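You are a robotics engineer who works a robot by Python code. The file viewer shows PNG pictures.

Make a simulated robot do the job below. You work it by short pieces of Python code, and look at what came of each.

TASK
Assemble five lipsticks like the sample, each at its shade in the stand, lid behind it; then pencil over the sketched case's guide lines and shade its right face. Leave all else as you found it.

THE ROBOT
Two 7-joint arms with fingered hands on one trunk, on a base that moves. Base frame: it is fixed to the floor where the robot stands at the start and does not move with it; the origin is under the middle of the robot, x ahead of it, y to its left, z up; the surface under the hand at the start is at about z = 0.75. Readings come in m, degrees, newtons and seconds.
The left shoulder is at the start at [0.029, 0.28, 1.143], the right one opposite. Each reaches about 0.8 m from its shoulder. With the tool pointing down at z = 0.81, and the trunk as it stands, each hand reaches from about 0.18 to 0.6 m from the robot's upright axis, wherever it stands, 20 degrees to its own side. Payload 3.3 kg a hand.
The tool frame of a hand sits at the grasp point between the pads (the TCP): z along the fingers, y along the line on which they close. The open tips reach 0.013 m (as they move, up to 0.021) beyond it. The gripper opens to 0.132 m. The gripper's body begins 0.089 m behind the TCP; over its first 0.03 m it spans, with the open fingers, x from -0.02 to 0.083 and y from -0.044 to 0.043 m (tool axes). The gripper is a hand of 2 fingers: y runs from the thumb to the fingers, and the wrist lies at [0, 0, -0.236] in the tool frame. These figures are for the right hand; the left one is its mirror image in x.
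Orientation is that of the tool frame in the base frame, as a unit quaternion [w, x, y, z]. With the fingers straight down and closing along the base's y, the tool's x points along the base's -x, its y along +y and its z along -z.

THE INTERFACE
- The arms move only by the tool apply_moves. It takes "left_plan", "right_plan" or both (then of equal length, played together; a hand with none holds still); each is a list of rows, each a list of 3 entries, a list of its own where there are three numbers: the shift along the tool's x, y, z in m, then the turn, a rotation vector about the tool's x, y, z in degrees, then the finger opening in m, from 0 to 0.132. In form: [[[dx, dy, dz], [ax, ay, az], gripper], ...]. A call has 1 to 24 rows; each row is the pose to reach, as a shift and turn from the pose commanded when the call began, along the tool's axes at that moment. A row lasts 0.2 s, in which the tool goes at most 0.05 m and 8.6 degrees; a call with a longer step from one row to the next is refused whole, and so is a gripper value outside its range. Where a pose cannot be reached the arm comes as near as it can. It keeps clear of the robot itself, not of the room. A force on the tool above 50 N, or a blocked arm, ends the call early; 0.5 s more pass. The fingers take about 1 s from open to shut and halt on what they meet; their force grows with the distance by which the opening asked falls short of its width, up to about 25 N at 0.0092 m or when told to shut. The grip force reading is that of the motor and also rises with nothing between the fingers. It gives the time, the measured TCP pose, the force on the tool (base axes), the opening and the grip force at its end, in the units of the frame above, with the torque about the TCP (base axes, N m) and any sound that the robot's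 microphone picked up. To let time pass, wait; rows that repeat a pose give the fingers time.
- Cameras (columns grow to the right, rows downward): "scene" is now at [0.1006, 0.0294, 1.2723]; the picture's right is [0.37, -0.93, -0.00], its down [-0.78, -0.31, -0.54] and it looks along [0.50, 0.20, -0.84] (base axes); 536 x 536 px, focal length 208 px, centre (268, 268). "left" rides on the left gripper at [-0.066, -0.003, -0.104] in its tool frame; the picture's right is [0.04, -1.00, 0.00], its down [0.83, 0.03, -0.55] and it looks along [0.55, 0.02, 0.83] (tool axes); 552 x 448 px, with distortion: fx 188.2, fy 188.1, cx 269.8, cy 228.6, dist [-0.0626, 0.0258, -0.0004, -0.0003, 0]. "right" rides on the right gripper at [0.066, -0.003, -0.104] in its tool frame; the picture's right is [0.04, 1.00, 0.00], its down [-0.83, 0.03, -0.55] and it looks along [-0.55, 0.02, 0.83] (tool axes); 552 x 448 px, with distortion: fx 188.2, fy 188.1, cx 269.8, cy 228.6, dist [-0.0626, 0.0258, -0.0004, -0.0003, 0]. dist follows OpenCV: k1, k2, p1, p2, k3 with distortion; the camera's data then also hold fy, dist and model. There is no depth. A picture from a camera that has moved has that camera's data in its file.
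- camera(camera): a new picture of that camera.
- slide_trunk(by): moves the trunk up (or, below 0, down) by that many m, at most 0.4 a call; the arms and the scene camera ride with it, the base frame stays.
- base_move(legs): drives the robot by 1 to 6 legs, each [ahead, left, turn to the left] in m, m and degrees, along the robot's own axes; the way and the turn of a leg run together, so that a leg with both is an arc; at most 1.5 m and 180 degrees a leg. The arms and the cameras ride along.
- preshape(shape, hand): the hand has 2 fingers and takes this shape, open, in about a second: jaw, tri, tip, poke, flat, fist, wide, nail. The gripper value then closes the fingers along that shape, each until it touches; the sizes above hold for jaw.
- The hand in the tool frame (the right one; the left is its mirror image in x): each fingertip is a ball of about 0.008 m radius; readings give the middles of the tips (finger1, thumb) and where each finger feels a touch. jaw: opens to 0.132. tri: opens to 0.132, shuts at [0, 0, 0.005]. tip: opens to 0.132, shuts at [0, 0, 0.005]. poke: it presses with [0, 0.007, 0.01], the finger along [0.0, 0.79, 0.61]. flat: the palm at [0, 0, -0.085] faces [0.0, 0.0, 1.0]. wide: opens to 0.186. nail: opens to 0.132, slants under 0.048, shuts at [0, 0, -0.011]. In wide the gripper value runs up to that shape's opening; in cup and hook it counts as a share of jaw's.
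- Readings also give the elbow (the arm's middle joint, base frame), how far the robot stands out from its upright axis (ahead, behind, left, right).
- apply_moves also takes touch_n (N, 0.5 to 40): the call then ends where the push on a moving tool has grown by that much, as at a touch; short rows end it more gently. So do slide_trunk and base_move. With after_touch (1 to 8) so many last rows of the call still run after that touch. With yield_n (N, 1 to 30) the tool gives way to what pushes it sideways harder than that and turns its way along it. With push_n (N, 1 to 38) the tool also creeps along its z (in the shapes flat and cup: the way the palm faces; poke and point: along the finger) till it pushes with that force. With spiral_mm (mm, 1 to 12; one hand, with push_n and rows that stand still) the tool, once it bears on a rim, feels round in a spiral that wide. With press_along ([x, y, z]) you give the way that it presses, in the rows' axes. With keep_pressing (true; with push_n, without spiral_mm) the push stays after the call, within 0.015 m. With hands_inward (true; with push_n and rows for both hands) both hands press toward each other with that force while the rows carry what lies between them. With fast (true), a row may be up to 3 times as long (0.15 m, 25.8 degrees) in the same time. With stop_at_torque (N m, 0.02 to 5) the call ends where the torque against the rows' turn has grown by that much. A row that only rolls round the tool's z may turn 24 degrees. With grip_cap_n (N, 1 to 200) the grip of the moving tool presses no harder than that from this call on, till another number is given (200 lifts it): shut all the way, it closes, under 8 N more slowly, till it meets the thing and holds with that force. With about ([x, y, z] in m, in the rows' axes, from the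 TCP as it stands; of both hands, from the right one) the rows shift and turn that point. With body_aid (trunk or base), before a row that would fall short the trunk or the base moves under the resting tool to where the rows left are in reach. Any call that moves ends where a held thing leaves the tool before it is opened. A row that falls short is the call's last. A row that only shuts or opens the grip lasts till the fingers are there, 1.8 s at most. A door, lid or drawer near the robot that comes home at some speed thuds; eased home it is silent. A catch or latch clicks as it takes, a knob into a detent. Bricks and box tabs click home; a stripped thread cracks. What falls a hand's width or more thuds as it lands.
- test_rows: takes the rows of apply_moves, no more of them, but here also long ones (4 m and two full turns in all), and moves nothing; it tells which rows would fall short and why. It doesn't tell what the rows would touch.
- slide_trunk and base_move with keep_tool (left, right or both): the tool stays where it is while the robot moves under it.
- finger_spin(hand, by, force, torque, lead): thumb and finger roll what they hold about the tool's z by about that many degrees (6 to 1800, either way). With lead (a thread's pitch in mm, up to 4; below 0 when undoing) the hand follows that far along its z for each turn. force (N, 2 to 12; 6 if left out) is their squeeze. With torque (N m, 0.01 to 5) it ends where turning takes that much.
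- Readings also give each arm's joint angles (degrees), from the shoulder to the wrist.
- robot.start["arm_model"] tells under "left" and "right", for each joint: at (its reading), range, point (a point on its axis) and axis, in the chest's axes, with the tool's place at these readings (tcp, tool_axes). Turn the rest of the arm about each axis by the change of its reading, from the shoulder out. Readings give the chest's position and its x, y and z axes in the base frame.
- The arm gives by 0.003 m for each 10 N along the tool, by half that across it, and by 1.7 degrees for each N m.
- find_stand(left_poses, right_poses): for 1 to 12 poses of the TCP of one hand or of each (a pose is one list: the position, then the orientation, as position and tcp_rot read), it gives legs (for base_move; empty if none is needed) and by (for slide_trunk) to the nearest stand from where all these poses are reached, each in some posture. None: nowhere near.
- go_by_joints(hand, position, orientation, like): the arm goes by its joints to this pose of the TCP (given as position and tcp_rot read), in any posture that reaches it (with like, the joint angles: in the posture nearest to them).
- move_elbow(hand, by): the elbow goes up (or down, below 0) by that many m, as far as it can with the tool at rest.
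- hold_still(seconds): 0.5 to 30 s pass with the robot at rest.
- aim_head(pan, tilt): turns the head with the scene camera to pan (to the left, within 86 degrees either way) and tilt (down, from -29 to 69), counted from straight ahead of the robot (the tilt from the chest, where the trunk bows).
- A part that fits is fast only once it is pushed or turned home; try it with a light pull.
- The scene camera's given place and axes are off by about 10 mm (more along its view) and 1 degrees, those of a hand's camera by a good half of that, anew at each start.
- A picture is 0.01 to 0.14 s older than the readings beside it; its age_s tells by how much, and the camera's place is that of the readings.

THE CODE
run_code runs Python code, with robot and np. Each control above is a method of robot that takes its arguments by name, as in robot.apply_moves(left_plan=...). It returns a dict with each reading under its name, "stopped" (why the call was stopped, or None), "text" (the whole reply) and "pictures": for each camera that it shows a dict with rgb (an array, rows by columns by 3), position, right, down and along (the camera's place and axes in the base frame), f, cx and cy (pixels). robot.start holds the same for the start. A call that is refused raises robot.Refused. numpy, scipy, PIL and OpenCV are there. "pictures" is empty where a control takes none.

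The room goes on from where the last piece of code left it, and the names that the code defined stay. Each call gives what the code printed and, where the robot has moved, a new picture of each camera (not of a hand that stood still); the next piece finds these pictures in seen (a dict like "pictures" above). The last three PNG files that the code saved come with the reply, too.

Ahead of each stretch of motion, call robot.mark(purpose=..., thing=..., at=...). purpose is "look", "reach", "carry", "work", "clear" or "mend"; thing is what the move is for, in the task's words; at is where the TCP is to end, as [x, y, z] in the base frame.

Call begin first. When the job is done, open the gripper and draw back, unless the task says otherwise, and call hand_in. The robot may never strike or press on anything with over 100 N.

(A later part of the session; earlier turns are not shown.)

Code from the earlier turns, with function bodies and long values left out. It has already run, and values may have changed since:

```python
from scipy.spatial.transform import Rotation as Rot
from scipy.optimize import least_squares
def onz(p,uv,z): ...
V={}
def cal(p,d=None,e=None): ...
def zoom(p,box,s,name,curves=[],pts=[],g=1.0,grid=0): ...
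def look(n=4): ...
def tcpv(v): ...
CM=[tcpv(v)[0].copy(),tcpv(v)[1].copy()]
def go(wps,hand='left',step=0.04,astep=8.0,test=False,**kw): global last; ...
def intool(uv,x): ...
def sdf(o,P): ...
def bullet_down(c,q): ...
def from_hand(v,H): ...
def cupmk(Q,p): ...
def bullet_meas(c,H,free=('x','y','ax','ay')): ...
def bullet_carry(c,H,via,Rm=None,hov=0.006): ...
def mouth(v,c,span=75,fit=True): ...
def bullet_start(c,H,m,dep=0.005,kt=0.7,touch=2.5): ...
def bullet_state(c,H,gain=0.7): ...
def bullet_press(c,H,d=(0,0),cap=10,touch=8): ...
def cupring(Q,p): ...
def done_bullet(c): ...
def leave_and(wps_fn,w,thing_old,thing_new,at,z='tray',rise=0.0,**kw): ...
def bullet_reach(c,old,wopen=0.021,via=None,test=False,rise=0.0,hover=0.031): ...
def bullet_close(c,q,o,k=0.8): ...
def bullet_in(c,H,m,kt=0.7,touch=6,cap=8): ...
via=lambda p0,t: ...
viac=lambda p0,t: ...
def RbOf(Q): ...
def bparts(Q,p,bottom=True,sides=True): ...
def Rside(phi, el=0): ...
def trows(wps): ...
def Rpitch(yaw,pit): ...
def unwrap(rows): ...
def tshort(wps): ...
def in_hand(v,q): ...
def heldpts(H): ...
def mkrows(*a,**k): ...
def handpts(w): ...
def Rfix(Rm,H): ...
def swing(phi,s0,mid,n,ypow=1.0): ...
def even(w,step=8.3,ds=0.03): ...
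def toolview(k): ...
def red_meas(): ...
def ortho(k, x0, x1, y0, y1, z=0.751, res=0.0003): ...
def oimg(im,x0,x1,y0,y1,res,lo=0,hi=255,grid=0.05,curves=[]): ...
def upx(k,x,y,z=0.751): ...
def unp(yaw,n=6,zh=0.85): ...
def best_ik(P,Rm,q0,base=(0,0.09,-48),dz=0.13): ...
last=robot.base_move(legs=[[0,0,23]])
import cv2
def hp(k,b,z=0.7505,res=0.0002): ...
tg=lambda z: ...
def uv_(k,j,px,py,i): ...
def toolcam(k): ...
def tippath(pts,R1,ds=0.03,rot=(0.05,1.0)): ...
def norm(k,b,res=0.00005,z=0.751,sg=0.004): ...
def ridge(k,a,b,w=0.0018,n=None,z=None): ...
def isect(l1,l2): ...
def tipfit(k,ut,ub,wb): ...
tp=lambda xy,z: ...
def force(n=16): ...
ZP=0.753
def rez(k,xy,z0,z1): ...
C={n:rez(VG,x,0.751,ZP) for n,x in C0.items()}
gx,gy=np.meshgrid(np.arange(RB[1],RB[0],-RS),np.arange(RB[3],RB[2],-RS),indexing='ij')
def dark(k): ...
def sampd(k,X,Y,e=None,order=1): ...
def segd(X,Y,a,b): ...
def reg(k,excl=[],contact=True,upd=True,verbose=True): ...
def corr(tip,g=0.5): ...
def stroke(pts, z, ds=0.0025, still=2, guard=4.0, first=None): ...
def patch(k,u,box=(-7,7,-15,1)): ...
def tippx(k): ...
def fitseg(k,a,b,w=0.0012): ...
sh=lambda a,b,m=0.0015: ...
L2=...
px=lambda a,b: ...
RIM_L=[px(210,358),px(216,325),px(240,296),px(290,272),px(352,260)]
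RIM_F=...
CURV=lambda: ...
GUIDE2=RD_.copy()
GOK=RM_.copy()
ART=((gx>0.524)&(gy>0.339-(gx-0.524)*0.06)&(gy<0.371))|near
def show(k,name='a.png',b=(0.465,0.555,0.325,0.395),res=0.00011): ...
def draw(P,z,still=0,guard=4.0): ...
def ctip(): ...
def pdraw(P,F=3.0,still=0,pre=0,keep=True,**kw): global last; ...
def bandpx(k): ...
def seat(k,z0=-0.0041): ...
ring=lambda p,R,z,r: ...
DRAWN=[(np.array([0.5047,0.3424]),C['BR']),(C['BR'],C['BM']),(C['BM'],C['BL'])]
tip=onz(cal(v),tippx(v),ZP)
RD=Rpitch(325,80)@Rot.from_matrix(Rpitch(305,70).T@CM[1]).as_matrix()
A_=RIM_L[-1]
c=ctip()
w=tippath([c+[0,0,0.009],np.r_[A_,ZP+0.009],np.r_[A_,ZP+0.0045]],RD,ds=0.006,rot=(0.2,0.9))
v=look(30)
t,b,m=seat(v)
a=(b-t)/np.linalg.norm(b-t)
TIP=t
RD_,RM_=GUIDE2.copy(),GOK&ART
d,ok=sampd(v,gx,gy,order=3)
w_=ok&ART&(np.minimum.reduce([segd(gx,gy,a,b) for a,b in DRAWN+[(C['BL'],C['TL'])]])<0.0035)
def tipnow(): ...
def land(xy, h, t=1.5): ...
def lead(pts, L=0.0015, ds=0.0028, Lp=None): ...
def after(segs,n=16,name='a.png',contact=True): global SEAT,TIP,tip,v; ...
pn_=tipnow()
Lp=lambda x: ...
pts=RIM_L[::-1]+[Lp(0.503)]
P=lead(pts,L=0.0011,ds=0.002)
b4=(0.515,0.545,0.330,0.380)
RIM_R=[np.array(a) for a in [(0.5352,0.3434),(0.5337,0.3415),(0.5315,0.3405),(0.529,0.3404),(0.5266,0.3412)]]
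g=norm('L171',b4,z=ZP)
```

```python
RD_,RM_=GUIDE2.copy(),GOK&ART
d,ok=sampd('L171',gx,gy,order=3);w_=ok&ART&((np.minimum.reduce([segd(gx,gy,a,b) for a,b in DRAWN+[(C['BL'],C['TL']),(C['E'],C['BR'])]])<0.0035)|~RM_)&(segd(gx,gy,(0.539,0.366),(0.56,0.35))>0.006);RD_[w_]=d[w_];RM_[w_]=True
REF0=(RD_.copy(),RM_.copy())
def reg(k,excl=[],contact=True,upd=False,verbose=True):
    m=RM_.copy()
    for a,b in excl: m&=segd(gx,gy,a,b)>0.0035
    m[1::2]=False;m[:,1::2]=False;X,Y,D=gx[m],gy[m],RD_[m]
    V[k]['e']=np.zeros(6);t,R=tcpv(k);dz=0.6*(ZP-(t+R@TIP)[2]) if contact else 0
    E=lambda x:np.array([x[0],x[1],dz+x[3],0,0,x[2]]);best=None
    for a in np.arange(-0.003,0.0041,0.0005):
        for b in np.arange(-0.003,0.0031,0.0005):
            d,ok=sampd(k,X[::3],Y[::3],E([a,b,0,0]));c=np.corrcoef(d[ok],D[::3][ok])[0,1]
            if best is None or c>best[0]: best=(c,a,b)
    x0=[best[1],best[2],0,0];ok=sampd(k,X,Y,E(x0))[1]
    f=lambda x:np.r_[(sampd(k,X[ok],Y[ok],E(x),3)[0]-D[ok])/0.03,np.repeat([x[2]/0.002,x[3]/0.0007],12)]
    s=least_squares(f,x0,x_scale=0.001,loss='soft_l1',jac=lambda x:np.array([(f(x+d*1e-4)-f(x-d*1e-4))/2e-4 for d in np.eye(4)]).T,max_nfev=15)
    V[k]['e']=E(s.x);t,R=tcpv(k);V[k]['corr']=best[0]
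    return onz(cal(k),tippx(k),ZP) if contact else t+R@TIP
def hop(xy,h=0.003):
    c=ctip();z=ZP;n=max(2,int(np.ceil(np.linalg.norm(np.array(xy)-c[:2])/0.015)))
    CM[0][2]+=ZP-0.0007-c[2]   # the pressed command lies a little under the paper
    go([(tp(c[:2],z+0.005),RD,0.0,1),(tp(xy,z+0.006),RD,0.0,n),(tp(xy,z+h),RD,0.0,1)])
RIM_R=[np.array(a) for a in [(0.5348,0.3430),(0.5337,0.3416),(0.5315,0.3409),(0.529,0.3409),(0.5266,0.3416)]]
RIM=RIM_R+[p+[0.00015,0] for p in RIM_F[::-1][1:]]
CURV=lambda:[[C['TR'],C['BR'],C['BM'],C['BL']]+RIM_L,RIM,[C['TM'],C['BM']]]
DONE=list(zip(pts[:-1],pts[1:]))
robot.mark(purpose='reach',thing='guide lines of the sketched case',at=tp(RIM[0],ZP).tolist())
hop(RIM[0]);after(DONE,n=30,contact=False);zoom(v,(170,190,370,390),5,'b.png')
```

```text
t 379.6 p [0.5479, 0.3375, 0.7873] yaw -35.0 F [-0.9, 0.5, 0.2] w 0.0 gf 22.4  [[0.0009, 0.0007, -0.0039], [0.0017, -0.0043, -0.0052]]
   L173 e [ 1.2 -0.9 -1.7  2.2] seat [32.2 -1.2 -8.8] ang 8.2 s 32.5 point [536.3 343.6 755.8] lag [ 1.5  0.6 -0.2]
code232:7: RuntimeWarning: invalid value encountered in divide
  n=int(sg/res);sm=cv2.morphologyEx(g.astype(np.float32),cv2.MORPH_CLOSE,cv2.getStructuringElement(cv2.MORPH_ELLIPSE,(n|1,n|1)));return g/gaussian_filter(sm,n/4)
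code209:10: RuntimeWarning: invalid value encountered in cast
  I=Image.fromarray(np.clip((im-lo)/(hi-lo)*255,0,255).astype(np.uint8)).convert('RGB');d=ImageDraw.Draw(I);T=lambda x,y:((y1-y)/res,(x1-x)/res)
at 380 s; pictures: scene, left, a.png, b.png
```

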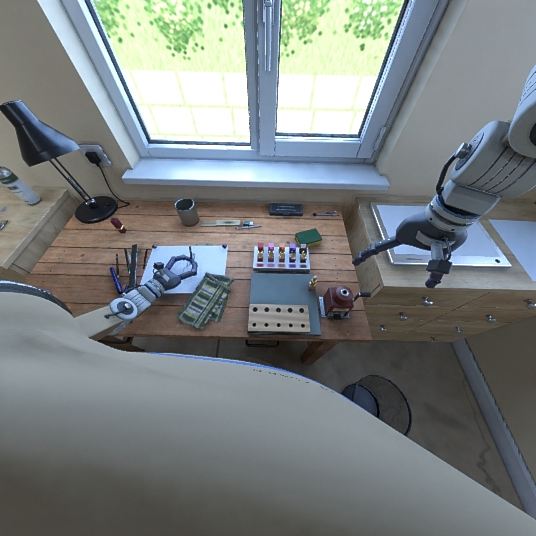

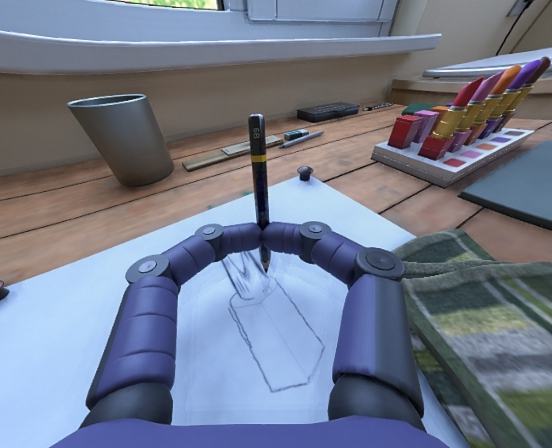

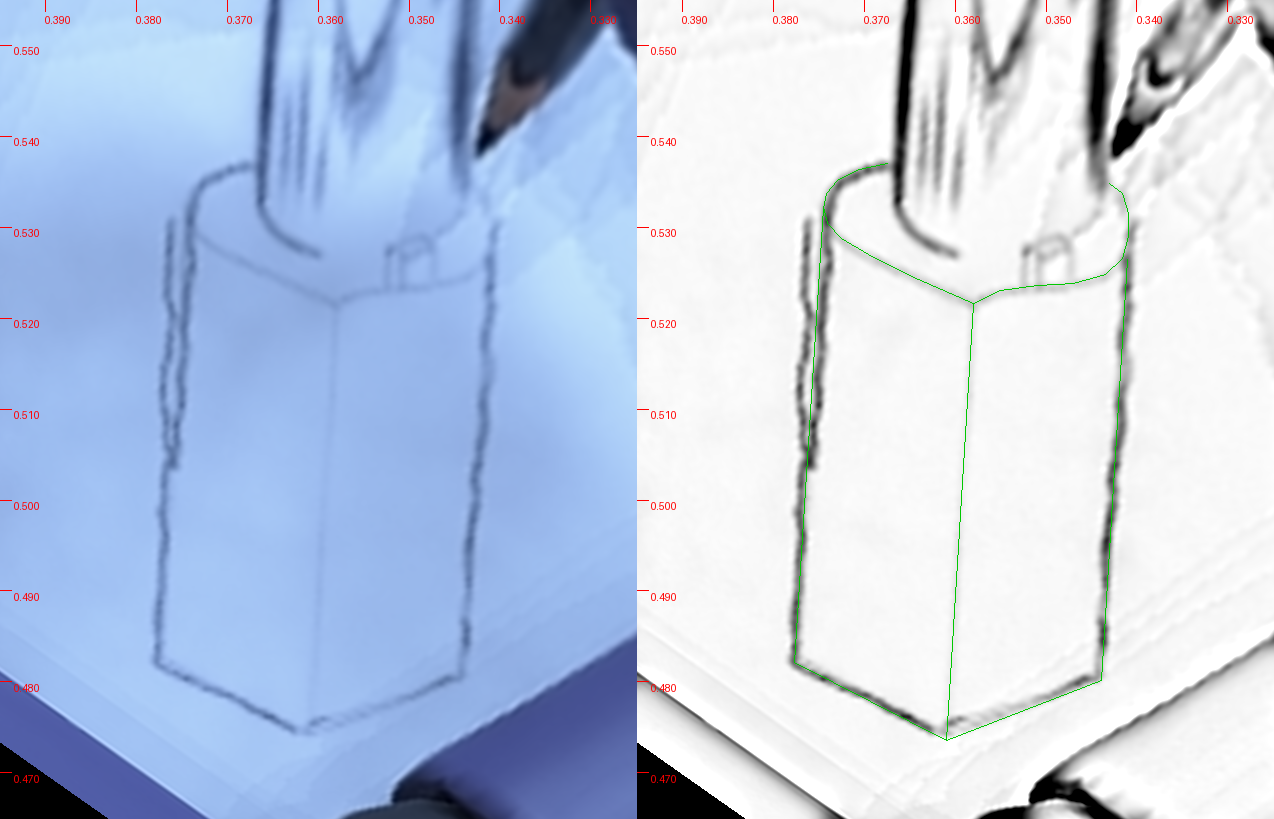

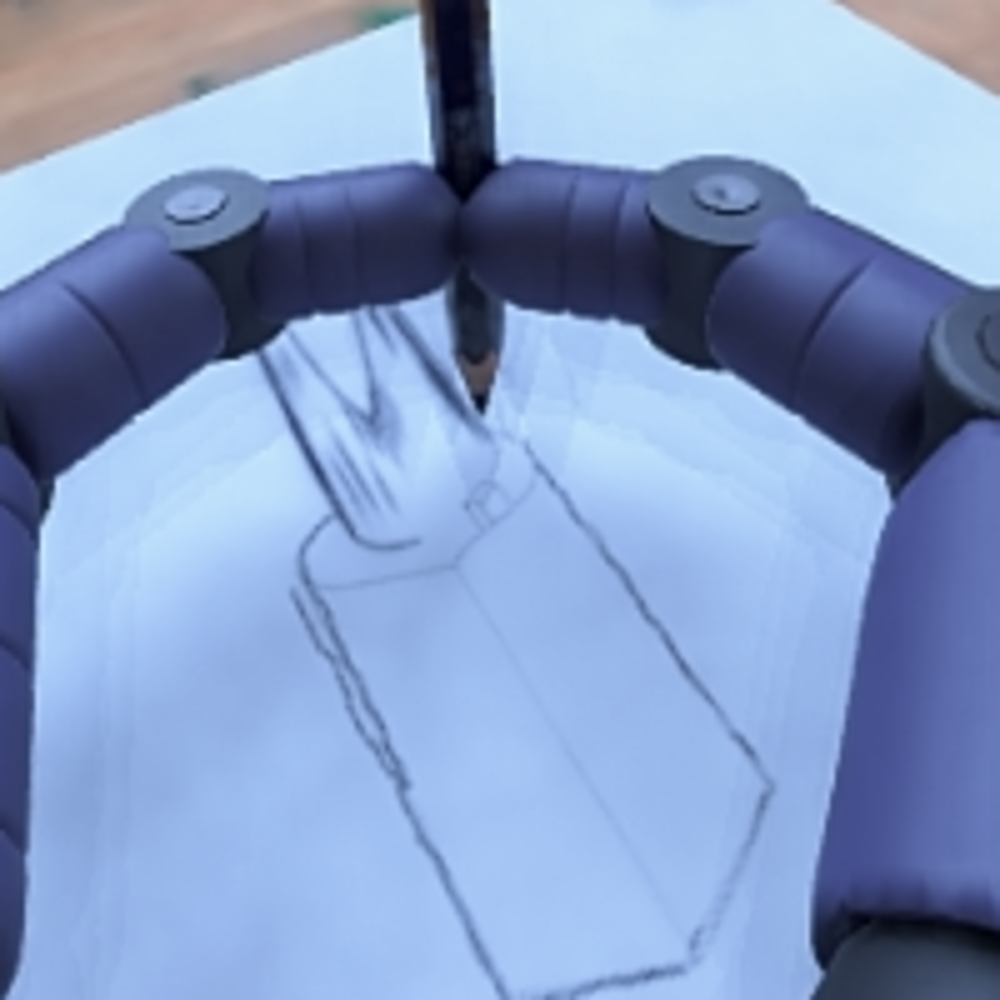

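```python
d,ok=sampd(v,gx,gy,order=3);w_=ok&ART&(segd(gx,gy,(0.538,0.342),(0.56,0.325))>0.005);RD_[w_]=d[w_];RM_[w_]=True
h=tip[2]-ZP;TIP=SEAT.copy();CM[0]=CM[0]+[0.0008,0.0001,0];print(ctip())
robot.mark(purpose='work',thing='guide lines of the sketched case',at=tp(C['TL'],ZP).tolist())
land(RIM[0],h+0.0003)
iTM=int(np.argmin([np.linalg.norm(p-C['TM']) for p in RIM]));pts=RIM[:iTM+1]
P=lead(pts,L=0.0011,ds=0.0017);print(len(P))
pdraw(P,2.8,still=2,pre=1);DONE=list(zip(pts[:-1],pts[1:]));after(DONE)
```

```text
[0.5362 0.3431 0.7562]
t 381.8 p [0.5463, 0.3365, 0.7838] yaw -34.9 F [0.7, -1.0, 1.8] w 0.0 gf 22.0 STOP stopped in row 9 (left hand): the force on the tool changed by as much as w [[0.0011, 0.0008, -0.0048], [0.0009, -0.0038, -0.0048]]
17
t 385.9 p [0.5325, 0.352, 0.7834] yaw -35.0 F [0.1, -1.6, 2.8] w 0.0 gf 22.2  [[0.0015, 0.001, -0.0054], [0.0025, -0.004, -0.005]]
   mean F [0.64, -0.56, 2.9] meas-cmd [-1.1  0.1  0. ]
   L174 e [ 1.2 -1.7 -1.1  3.2] seat [32.1 -1.7 -8.5] ang 7.8 s 32.4 point [521.9 357.4 753. ] lag [ 0.7 -1.6 -0.2]
at 386 s; pictures: scene, left, a.png
```

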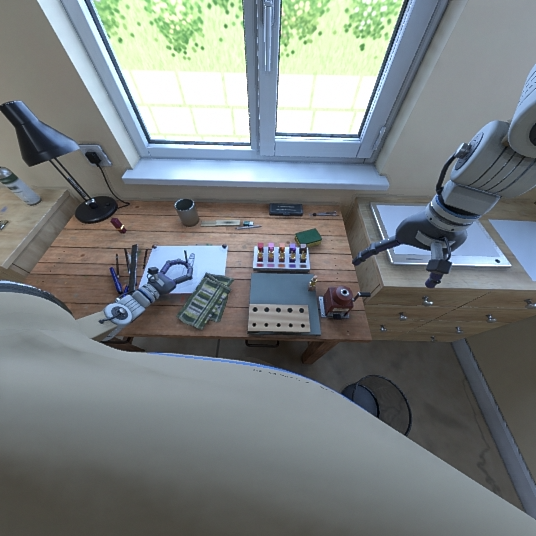

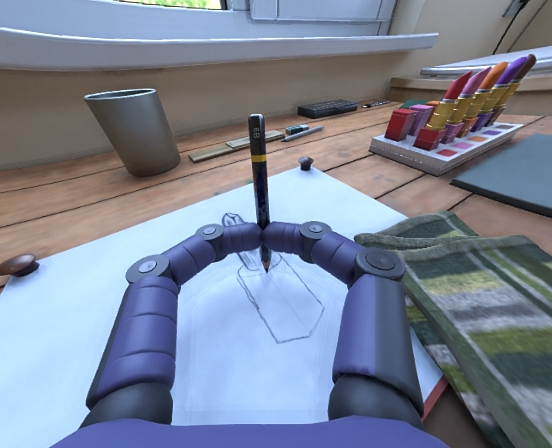

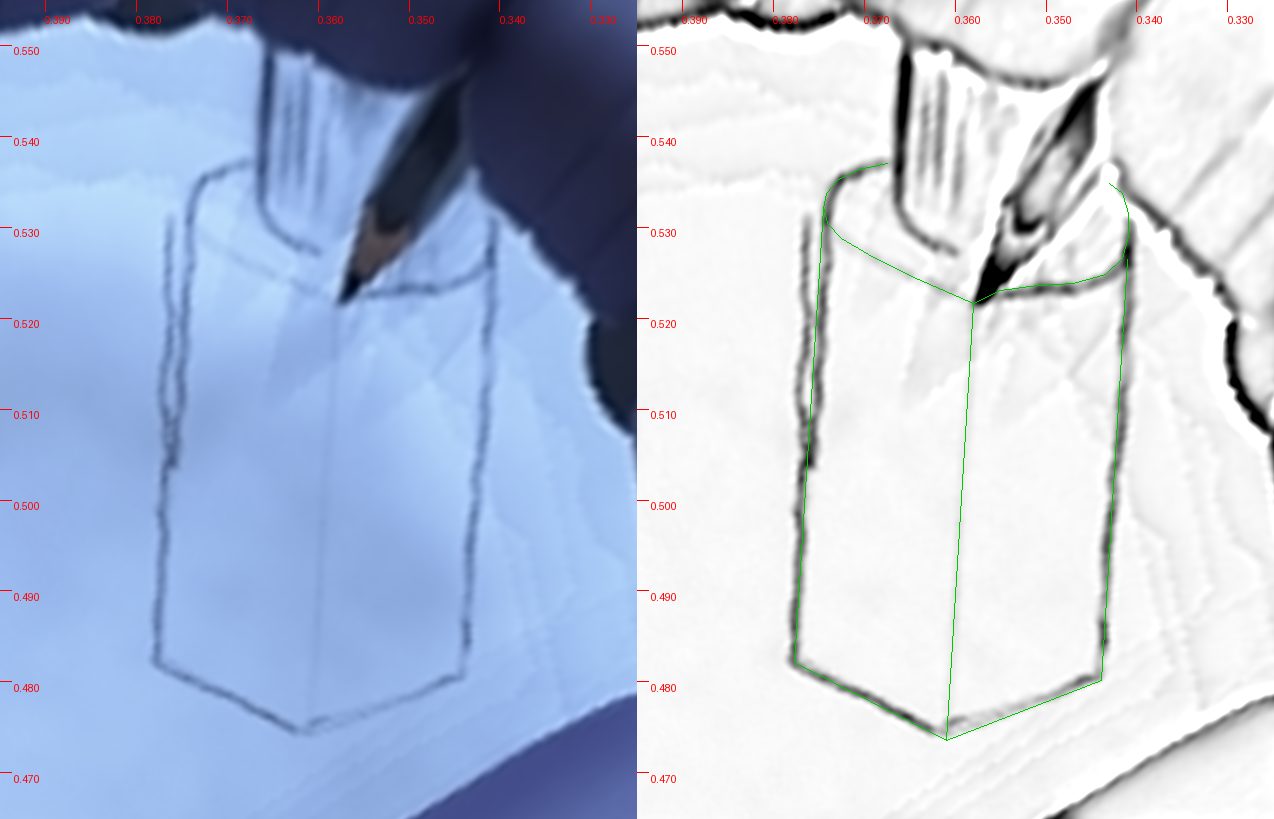

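```python
def upd(segs):
    d,ok=sampd(v,gx,gy,order=3);chg=np.minimum.reduce([segd(gx,gy,a,b) for a,b in segs])<=0.0035
    ok&=segd(gx,gy,tip[:2],tip[:2]+np.array([0.025,-0.016]))>0.005
    RD_[chg&ok]=d[chg&ok];RM_[chg]=ok[chg]
upd(DONE)
pts=RIM[iTM:];P=lead(pts,L=0.0016,ds=0.0018);print(len(P))
pdraw(P,2.8,still=2);DONE=list(zip(pts[:-1],pts[1:]));after(DONE)
```

```text
13
t 389.1 p [0.5438, 0.3687, 0.784] yaw -35.0 F [0.1, -0.6, 2.9] w 0.0 gf 22.1  [[-0.0007, 0.0006, -0.0051], [0.0, -0.0042, -0.0046]]
   mean F [-1.25, -0.19, 2.9] meas-cmd [-2.4  0.9  0. ]
   L175 e [ 1.6 -2.1 -1.1  2.2] seat [31.8 -1.9 -9.8] ang 10.2 s 32.3 point [532.7 374.2 753. ] lag [-1.1 -0.7 -0.8]
at 389 s; pictures: scene, left, a.png
```

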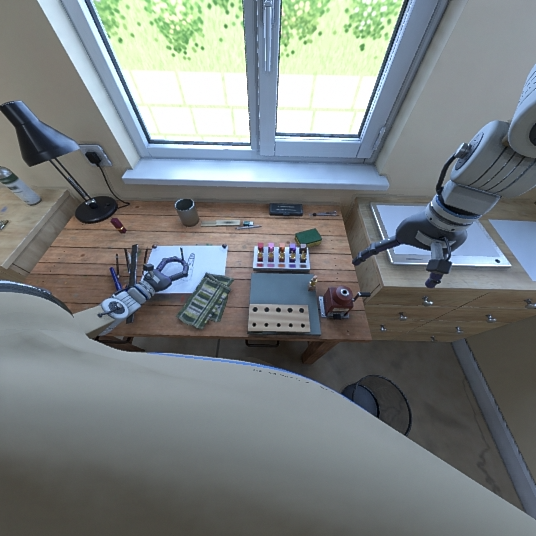

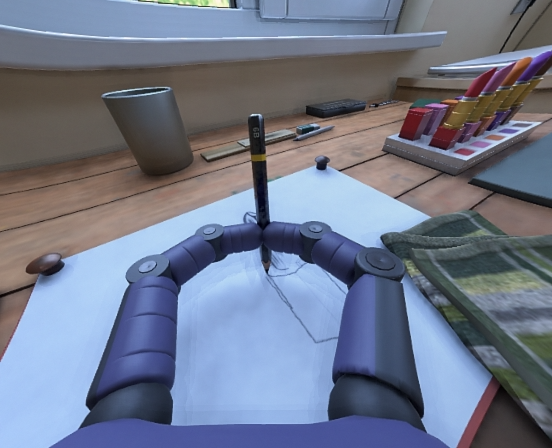

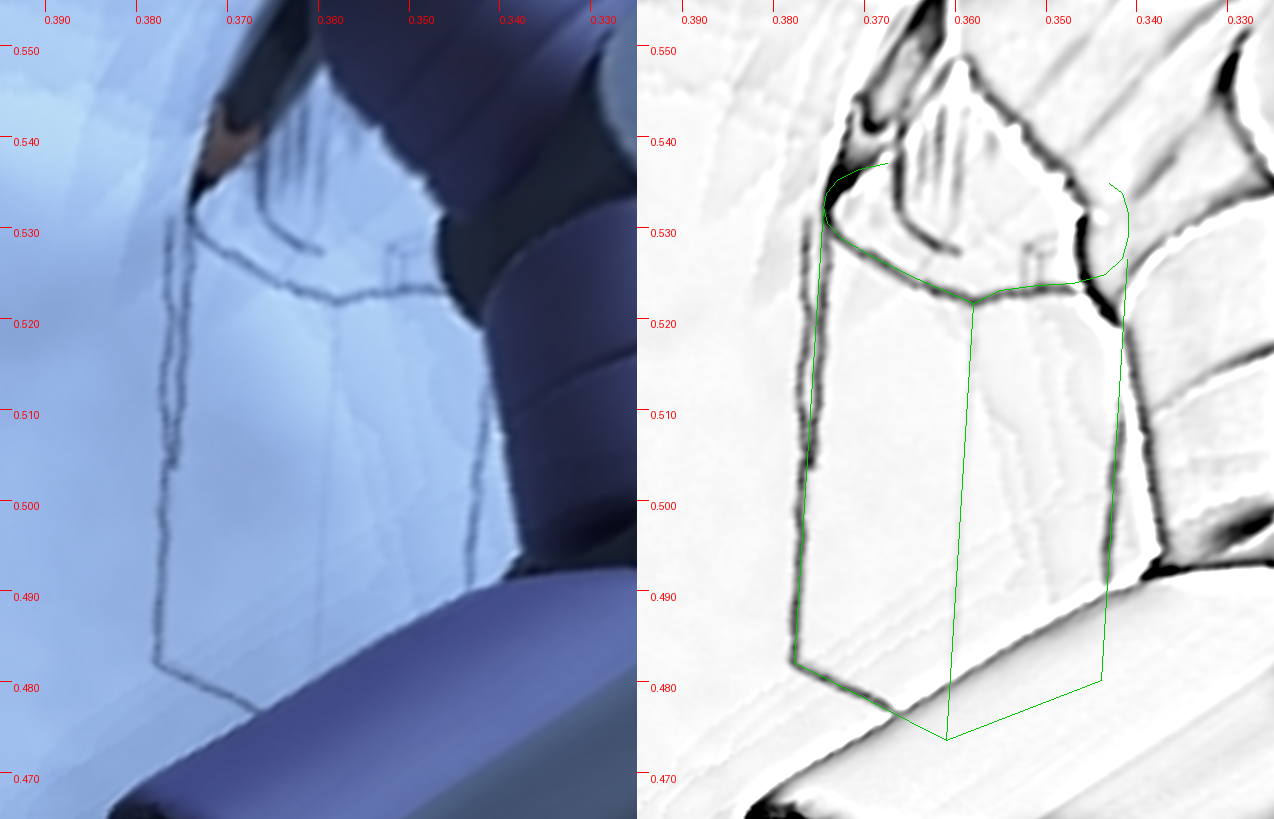

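```python
upd(DONE)
robot.mark(purpose='reach',thing='guide lines of the sketched case',at=tp(C['TM'],ZP).tolist())
hop(C['TM']);after([],n=16,contact=False)
h=tip[2]-ZP;old=ctip();TIP=SEAT.copy();corr(tip,0.5);print(ctip(),h)
robot.mark(purpose='work',thing='guide lines of the sketched case',at=tp(C['BM'],ZP).tolist())
land(C['TM'],h+0.0003)
pts=[C['TM'],C['BM']];P=lead([p+[0,0.0002] for p in pts],L=0.0014,ds=0.0024);print(len(P))
pdraw(P,2.8,still=2,pre=24-2-len(P));DONE=list(zip(pts[:-1],pts[1:]));after(DONE);zoom(v,(150,130,350,330),5,'b.png')
```

```text
t 390.3 p [0.5325, 0.3526, 0.7879] yaw -35.1 F [-0.3, 0.4, -0.6] w 0.0 gf 22.6  [[0.0007, 0.001, -0.0052], [0.0006, -0.0039, -0.0047]]
   L176 e [ 1.1 -2.  -1.2  1.1] seat [32.  -1.7 -9.2] ang 9.1 s 32.4 point [521.1 357.6 756.4] lag [-0.4 -0.4  0.4]
[0.521  0.3577 0.7563] 0.003392610102731952
t 392.6 p [0.5333, 0.3521, 0.7851] yaw -35.3 F [-0.6, -0.8, 0.9] w 0.0 gf 21.9 STOP stopped in row 9 (left hand): the force on the tool changed by as much as w [[0.0008, 0.0011, -0.0052], [0.001, -0.0042, -0.0049]]
21
t 397.5 p [0.4834, 0.3562, 0.7846] yaw -35.6 F [0.2, -0.1, 2.5] w 0.0 gf 22.1  [[0.001, 0.0014, -0.0051], [0.0015, -0.0036, -0.005]]
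   mean F [1.39, -0.01, 2.76] meas-cmd [-1.8  1.9  0. ]
   L177 e [ 3.2 -2.1 -2.1  3.5] seat [31.7 -1.2 -9.4] ang 9.6 s 32.2 point [474.2 360.8 753. ] lag [ 2.  -0.5 -1.7]
at 398 s; pictures: scene, left, a.png, b.png
```

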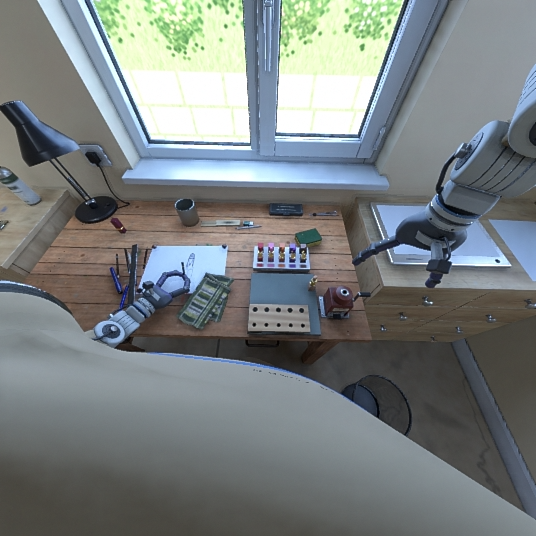

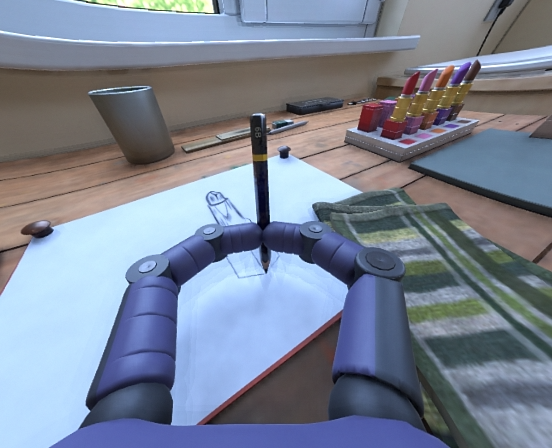

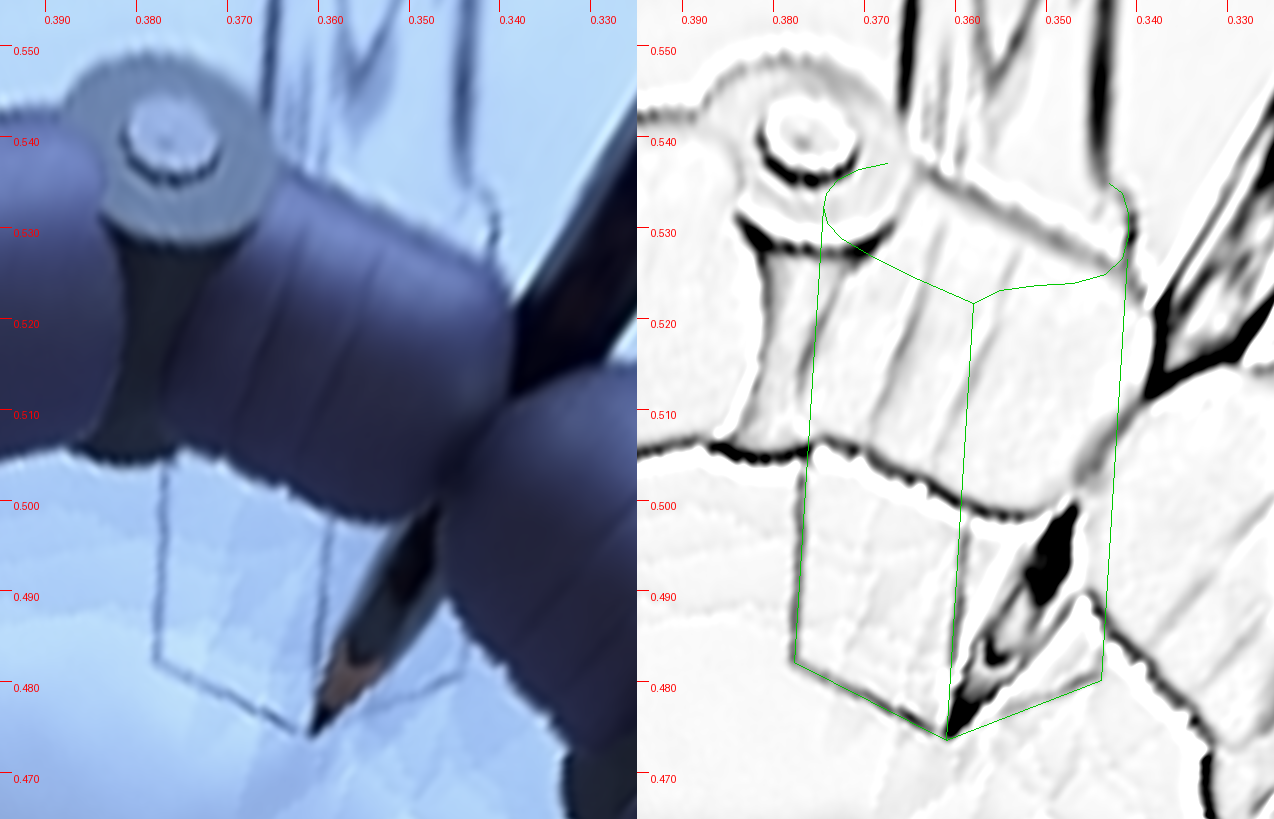

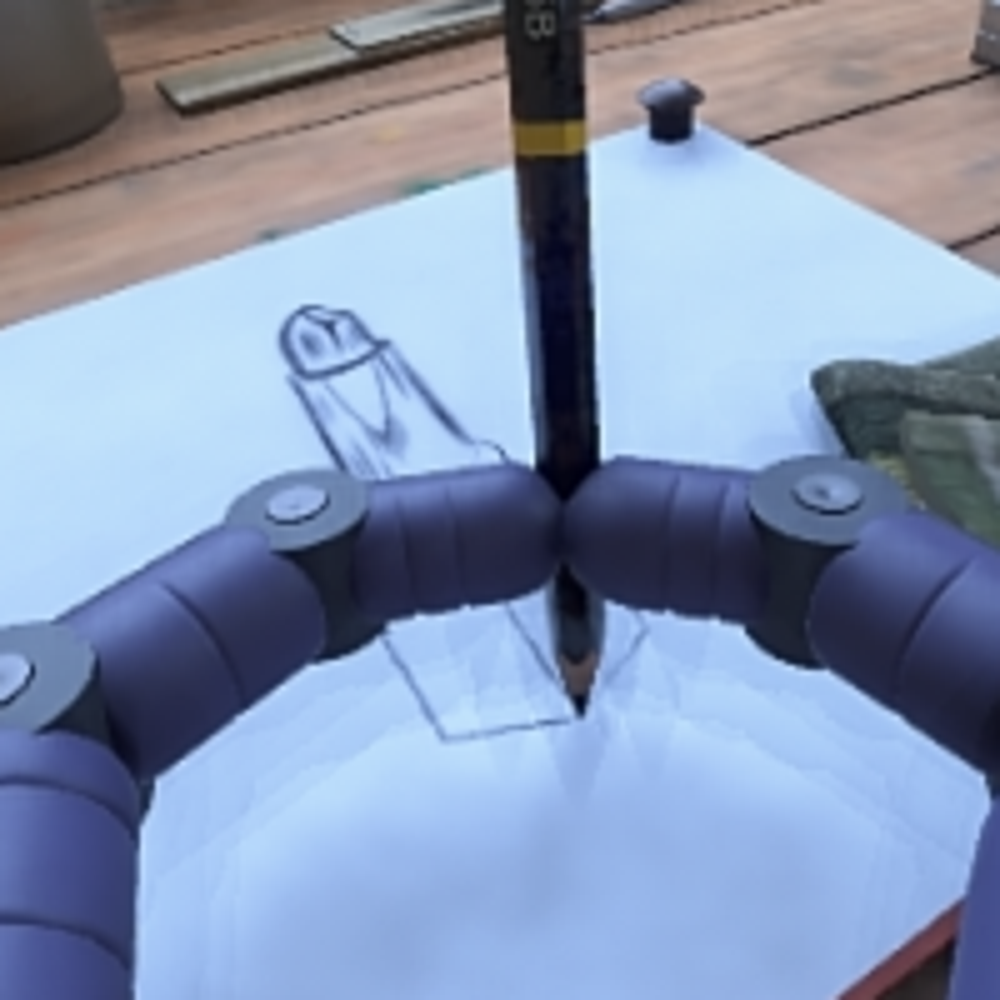

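```python
upd(DONE)
robot.mark(purpose='reach',thing='guide lines of the sketched case',at=tp(C['BR'],ZP).tolist())
hop(C['BR'],0.0028);after([(C['TM'],C['BM'])],n=16,contact=False)
h=tip[2]-ZP;TIP=SEAT.copy();corr(tip,0.5);print(ctip(),h)
robot.mark(purpose='work',thing='guide lines of the sketched case',at=tp(C['BM'],ZP).tolist())
land(C['BR'],h+0.0003)
pts=[C['BR'],C['BM']];P=lead(pts,L=0.0015,ds=0.0018);print(len(P))
pdraw(P,2.8,still=2,pre=1);DONE=list(zip(pts[:-1],pts[1:]));after(DONE+[(C['TM'],C['BM'])])
```

```text
t 398.7 p [0.4909, 0.3368, 0.7865] yaw -34.9 F [-0.2, -1.2, 0.2] w 0.0 gf 21.8  [[0.0001, 0.0006, -0.0045], [0.0009, -0.0043, -0.0049]]
   L178 e [ 2.6 -1.7 -1.5  1.6] seat [31.8 -1.4 -9.3] ang 9.3 s 32.2 point [480.8 342.6 756. ] lag [ 0.6 -1.3  0.2]
[0.4805 0.3434 0.756 ] 0.002954171384722204
t 401.0 p [0.4896, 0.3378, 0.783] yaw -35.3 F [0.2, -0.8, 2.8] w 0.0 gf 22.2 STOP stopped in row 9 (left hand): the force on the tool changed by as much as w [[0.0018, 0.0006, -0.005], [0.0007, -0.0034, -0.0047]]
11
t 404.0 p [0.4846, 0.3574, 0.782] yaw -34.7 F [0.3, 0.0, 3.3] w 0.0 gf 22.3  [[0.001, 0.0008, -0.0051], [0.0003, -0.0042, -0.0047]]
   mean F [0.51, -0.7, 2.17] meas-cmd [-1.3  2.3  0. ]
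   L179 e [ 2.1 -2.8 -0.7  3.2] seat [31.6 -1.5 -9.6] ang 9.9 s 32.1 point [473.7 361.5 753. ] lag [ 0.6 -0.9  0.7]
at 404 s; pictures: scene, a.png
```

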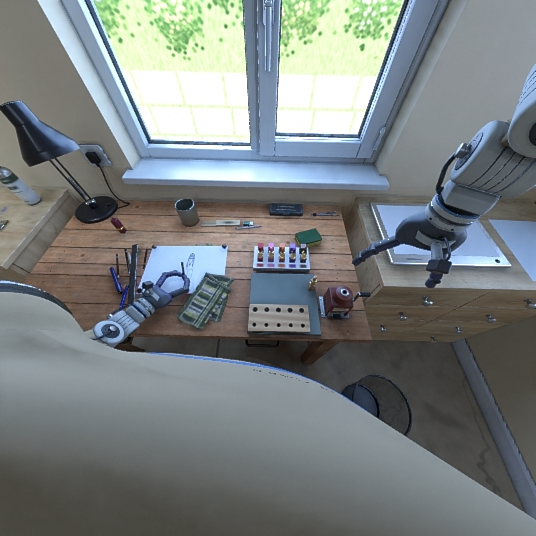

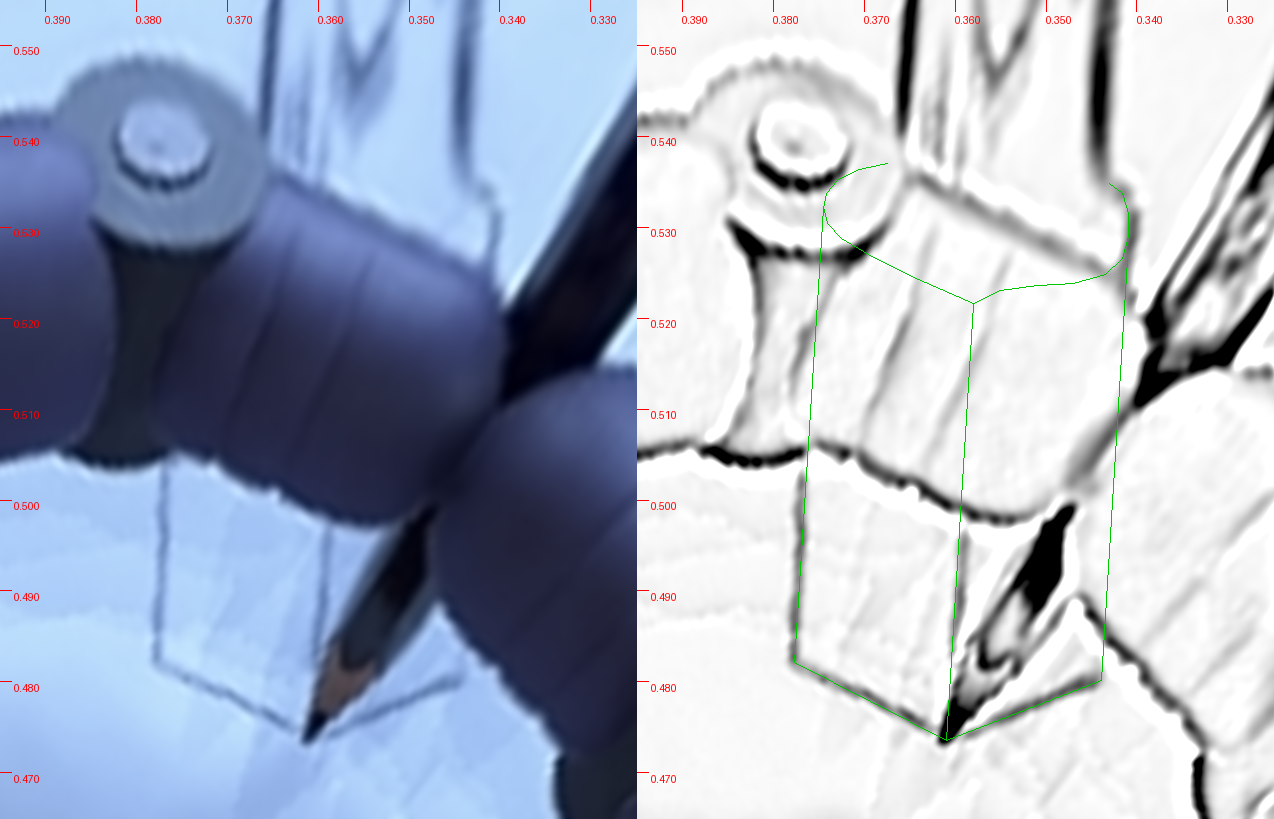

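```python
upd(DONE+[(C['TM'],C['BM'])])
FACE=np.array([C['BM'],C['BR'],[0.5262,0.3412],[0.5243,0.3435],[0.5233,0.347],[0.523,0.351],[0.5225,0.355],[0.5214,0.358]])
from matplotlib.path import Path as MP
```

```text
Traceback (most recent call last):
  File "code256", line 4, in <module>
    from matplotlib.path import Path as MP
ModuleNotFoundError: No module named 'matplotlib'
at 404 s; pictures: none, as the robot has not moved
```

```python
FACE=np.array([C['BM'],C['BR'],[0.5262,0.3412],[0.5243,0.3435],[0.5233,0.347],[0.523,0.351],[0.5225,0.355],[0.5214,0.358]])
hu=np.array([np.cos(np.radians(55)),np.sin(np.radians(55))]);hn=np.array([hu[1],-hu[0]])
FC=(FACE*1000).astype(np.float32)
def chord(s,inset=0.0005):
    ts=np.arange(-0.02,0.06,0.0001);P=C['BM']+s*hn+ts[:,None]*hu
    d=np.array([cv2.pointPolygonTest(FC,(float(p[0]*1000),float(p[1]*1000)),True) for p in P]);i=np.where(d>=inset*1000)[0]
    return None if len(i)<3 else (P[i[0]],P[i[-1]])
HS={'s':0.0009,'dir':-1}
def hatchrows(maxrows=24,sp=0.00065,L=(0.0013,0.0013),ds=0.0048,inset=0.0005):
    out=[];s,dr=HS['s'],HS['dir'];prev=ctip()[:2];segs=[]
    while s<0.056:
        c=chord(s,inset)
        if c is None: s+=sp;continue
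        a,b=c if dr>0 else c[::-1];e=b+dr*hu*L[dr>0];st=C['BM']+s*hn+hu*((prev-C['BM'])@hu)
        n=max(2,int(np.ceil(np.linalg.norm(e-st)/ds)))
        if len(out)+n>maxrows: break
        out+=[st+(e-st)*i/n for i in range(1,n+1)];prev=e;segs.append((a,b));s+=sp;dr=-dr
    return out,segs,s,dr
HATCHED=[]
def hatch(F=2.6,**kw):
    P,segs,s,dr=hatchrows(**kw)
    if not P: print('done');return False
    print(len(P),'rows',len(segs),'strokes to s=%.1f'%(s*1000));pdraw(P,F)
    if not last['stopped']: HS['s'],HS['dir']=s,dr;HATCHED.extend(segs)
    return not last['stopped']
robot.mark(purpose='work',thing='right face of the sketched case',at=tp(C['TR'],ZP).tolist())
hatch();hatch();after(HATCHED[::3]+[(C['TM'],C['BM'])]);zoom(v,(220,230,320,330),10,'b.png')
```

```text
24 rows 11 strokes to s=8.7
t 409.2 p [0.4868, 0.3452, 0.7835] yaw -35.6 F [0.1, 1.0, 3.1] w 0.0 gf 22.0  [[0.0007, 0.0008, -0.0055], [-0.0015, -0.004, -0.0055]]
   mean F None meas-cmd [-2.7  1.1  0. ]
21 rows 6 strokes to s=12.6
t 413.8 p [0.4891, 0.3422, 0.7829] yaw -35.7 F [1.4, 0.9, 3.8] w 0.0 gf 22.5  [[0.0004, 0.0015, -0.0057], [-0.0011, -0.0041, -0.0049]]
   mean F None meas-cmd [-2.1  2.5  0. ]
   L180 e [ 2.8 -1.8 -0.7  4.8] seat [ 31.2  -1.2 -11. ] ang 12.5 s 31.9 point [478.8 348.  753. ] lag [ 0.4  1.  -0.2]
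at 414 s; pictures: scene, left, a.png, b.png
```

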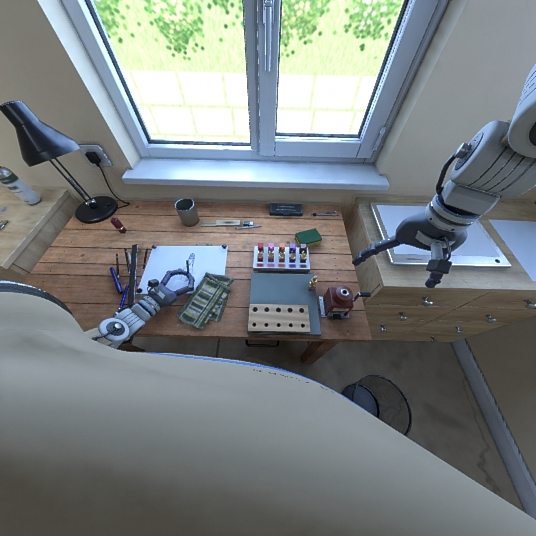

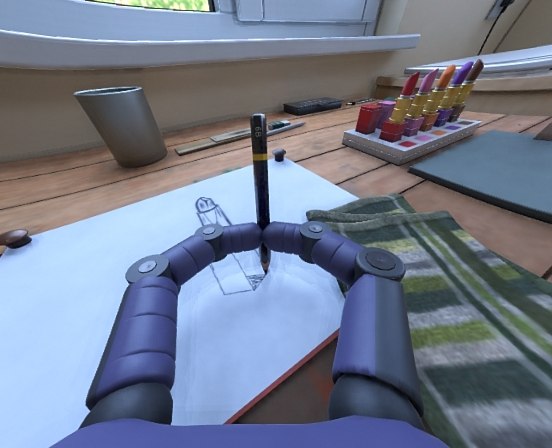

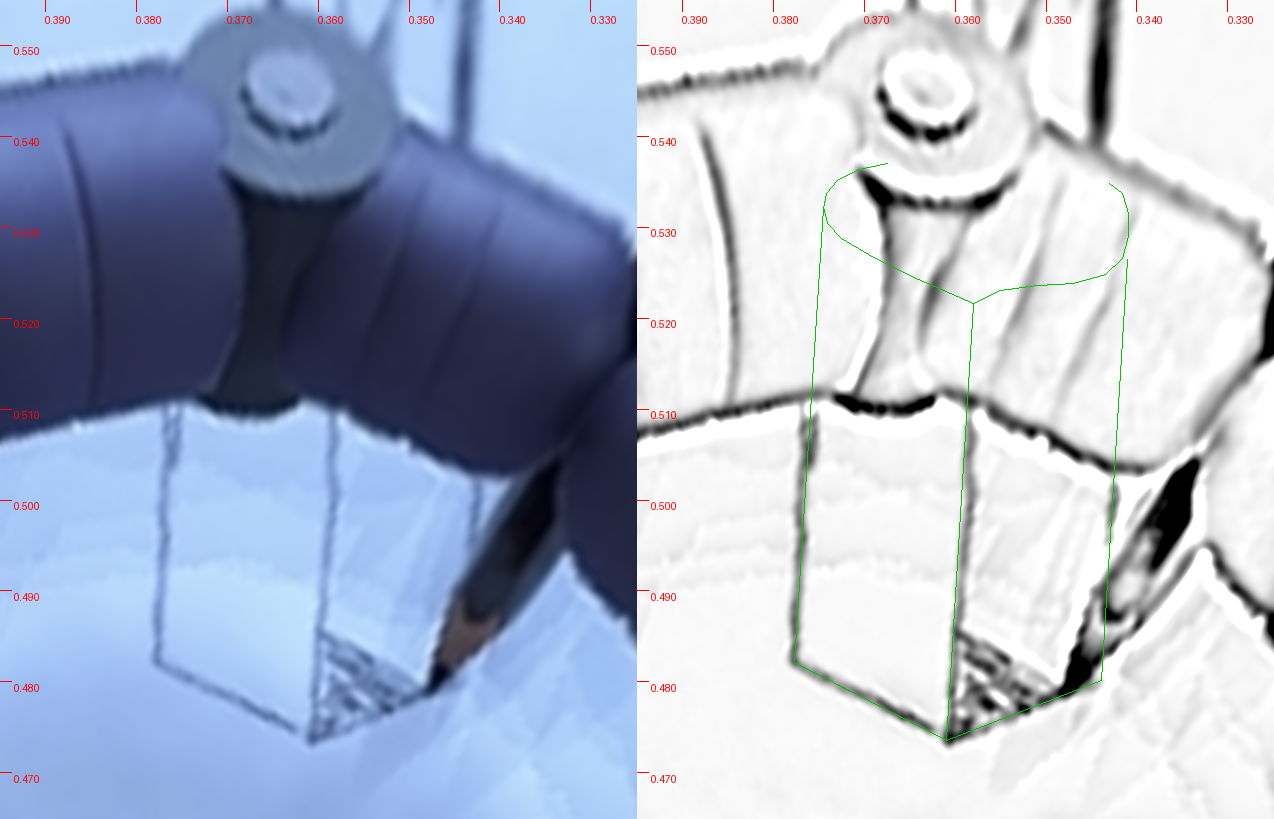

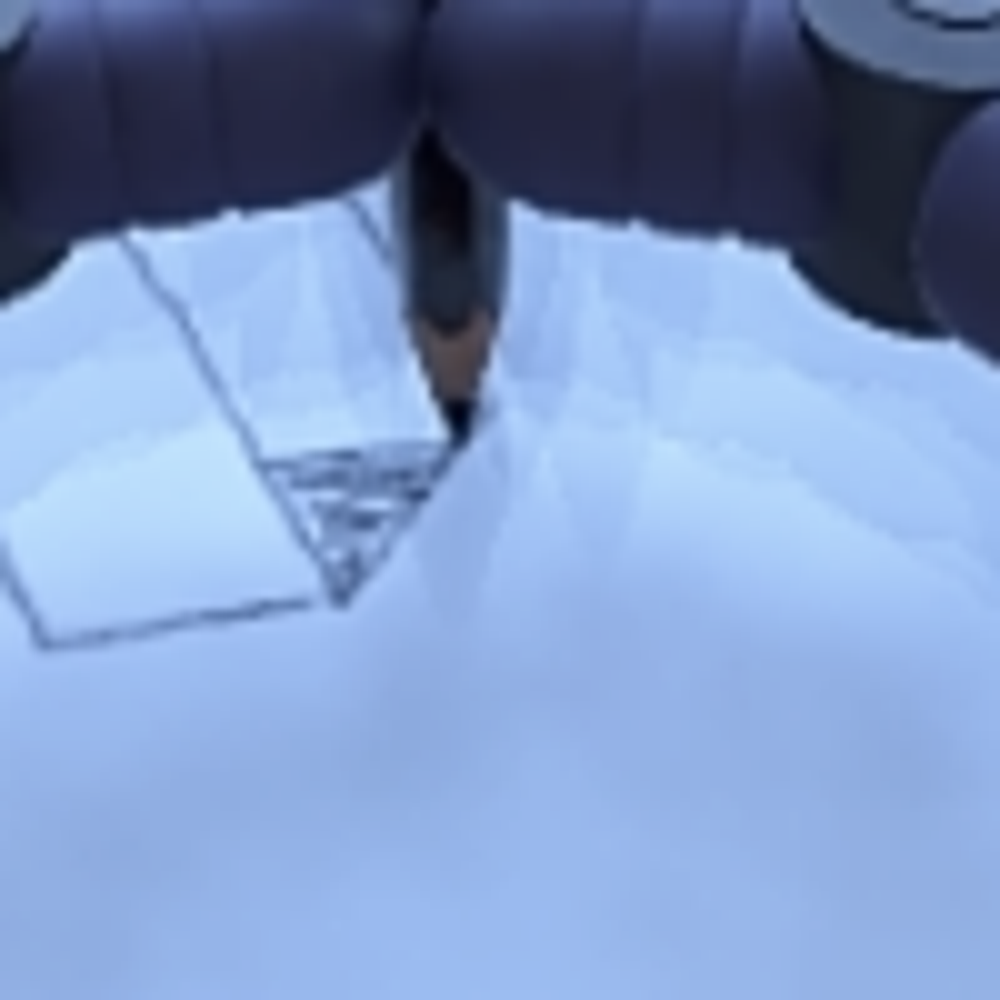

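```python
def tone(k,poly):
    poly=np.array(poly);b=(poly[:,0].min(),poly[:,0].max(),poly[:,1].min(),poly[:,1].max());g=ortho(k,*b,z=ZP,res=0.0002).mean(-1)
    X,Y=np.meshgrid(np.arange(b[1],b[0],-0.0002),np.arange(b[3],b[2],-0.0002),indexing='ij');pc=(poly*1000).astype(np.float32)
    m=np.array([cv2.pointPolygonTest(pc,(float(x*1000),float(y*1000)),False)>0 for x,y in zip(X.ravel(),Y.ravel())]).reshape(X.shape);return g[m]
pap=tone(v,[(0.480,0.362),(0.485,0.362),(0.485,0.368),(0.480,0.368)]).mean();t=tone(v,[(0.4755,0.3598),(0.4785,0.351),(0.484,0.3592)])
print(pap,np.percentile(1-t/pap,[10,25,50,75,90]).round(2))
old=ctip();TIP=(SEAT+np.array([0,-0.0005,0]));print((ctip()-old)*1000)
# keep the stroke grid where the point really is
corr(tip+0.0011*hu*HS['dir']*-1,0.6);print(ctip(),(ctip()[:2]-C['BM'])@hn,(tip[:2]-C['BM'])@hn,HS)
```

```text
215.09232 [0.11 0.21 0.32 0.39 0.44]
[-1.4245  0.6363  0.9431]
Traceback (most recent call last):
  File "code258", line 10, in <module>
    corr(tip+0.0011*hu*HS['dir']*-1,0.6);print(ctip(),(ctip()[:2]-C['BM'])@hn,(tip[:2]-C['BM'])@hn,HS)
         ~~~^~~~~~~~~~~~~~~~~~~~~~~
ValueError: operands could not be broadcast together with shapes (3,) (2,)
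at 414 s; pictures: none, as the robot has not moved
```

```python
CM[0]=CM[0]+np.r_[(old-ctip())[:2],0];print(ctip(),old)
def chk():
    after(HATCHED[::2]+[(C['TM'],C['BM'])]);d=(tip-ctip())[:2];print('   along n %.1f  along u %.1f (last dir %d)'%(d@hn*1000,d@hu*1000,-HS['dir']),'corr %.2f'%V[v]['corr']);return d
hatch(2.2,sp=0.00055);hatch(2.2,sp=0.00055);d=chk();zoom(v,(200,230,320,330),9,'b.png')
```

```text
[0.4784 0.347  0.7541] [0.4784 0.347  0.7532]
21 rows 5 strokes to s=15.3
t 418.4 p [0.5021, 0.3544, 0.784] yaw -34.6 F [0.6, -0.8, 2.4] w 0.0 gf 21.5  [[-0.0015, 0.0011, -0.0058], [0.0007, -0.0041, -0.0051]]
   mean F None meas-cmd [-3.4  1.9  0. ]
20 rows 4 strokes to s=17.5
t 422.8 p [0.5038, 0.355, 0.7827] yaw -34.6 F [0.7, 0.4, 1.0] w 0.0 gf 22.3  [[-0.0012, 0.0006, -0.0045], [0.0007, -0.0035, -0.0052]]
   mean F None meas-cmd [-4.3  2.7  0. ]
   L181 e [ 1.8 -2.2 -0.5  1.6] seat [ 31.3  -1.2 -10.7] ang 12.0 s 32.0 point [493.2 360.6 753. ] lag [-0.7  0.3 -0.9]
   along n -0.7  along u -0.1 (last dir 1) corr 0.68
at 423 s; pictures: scene, left, a.png, b.png
```

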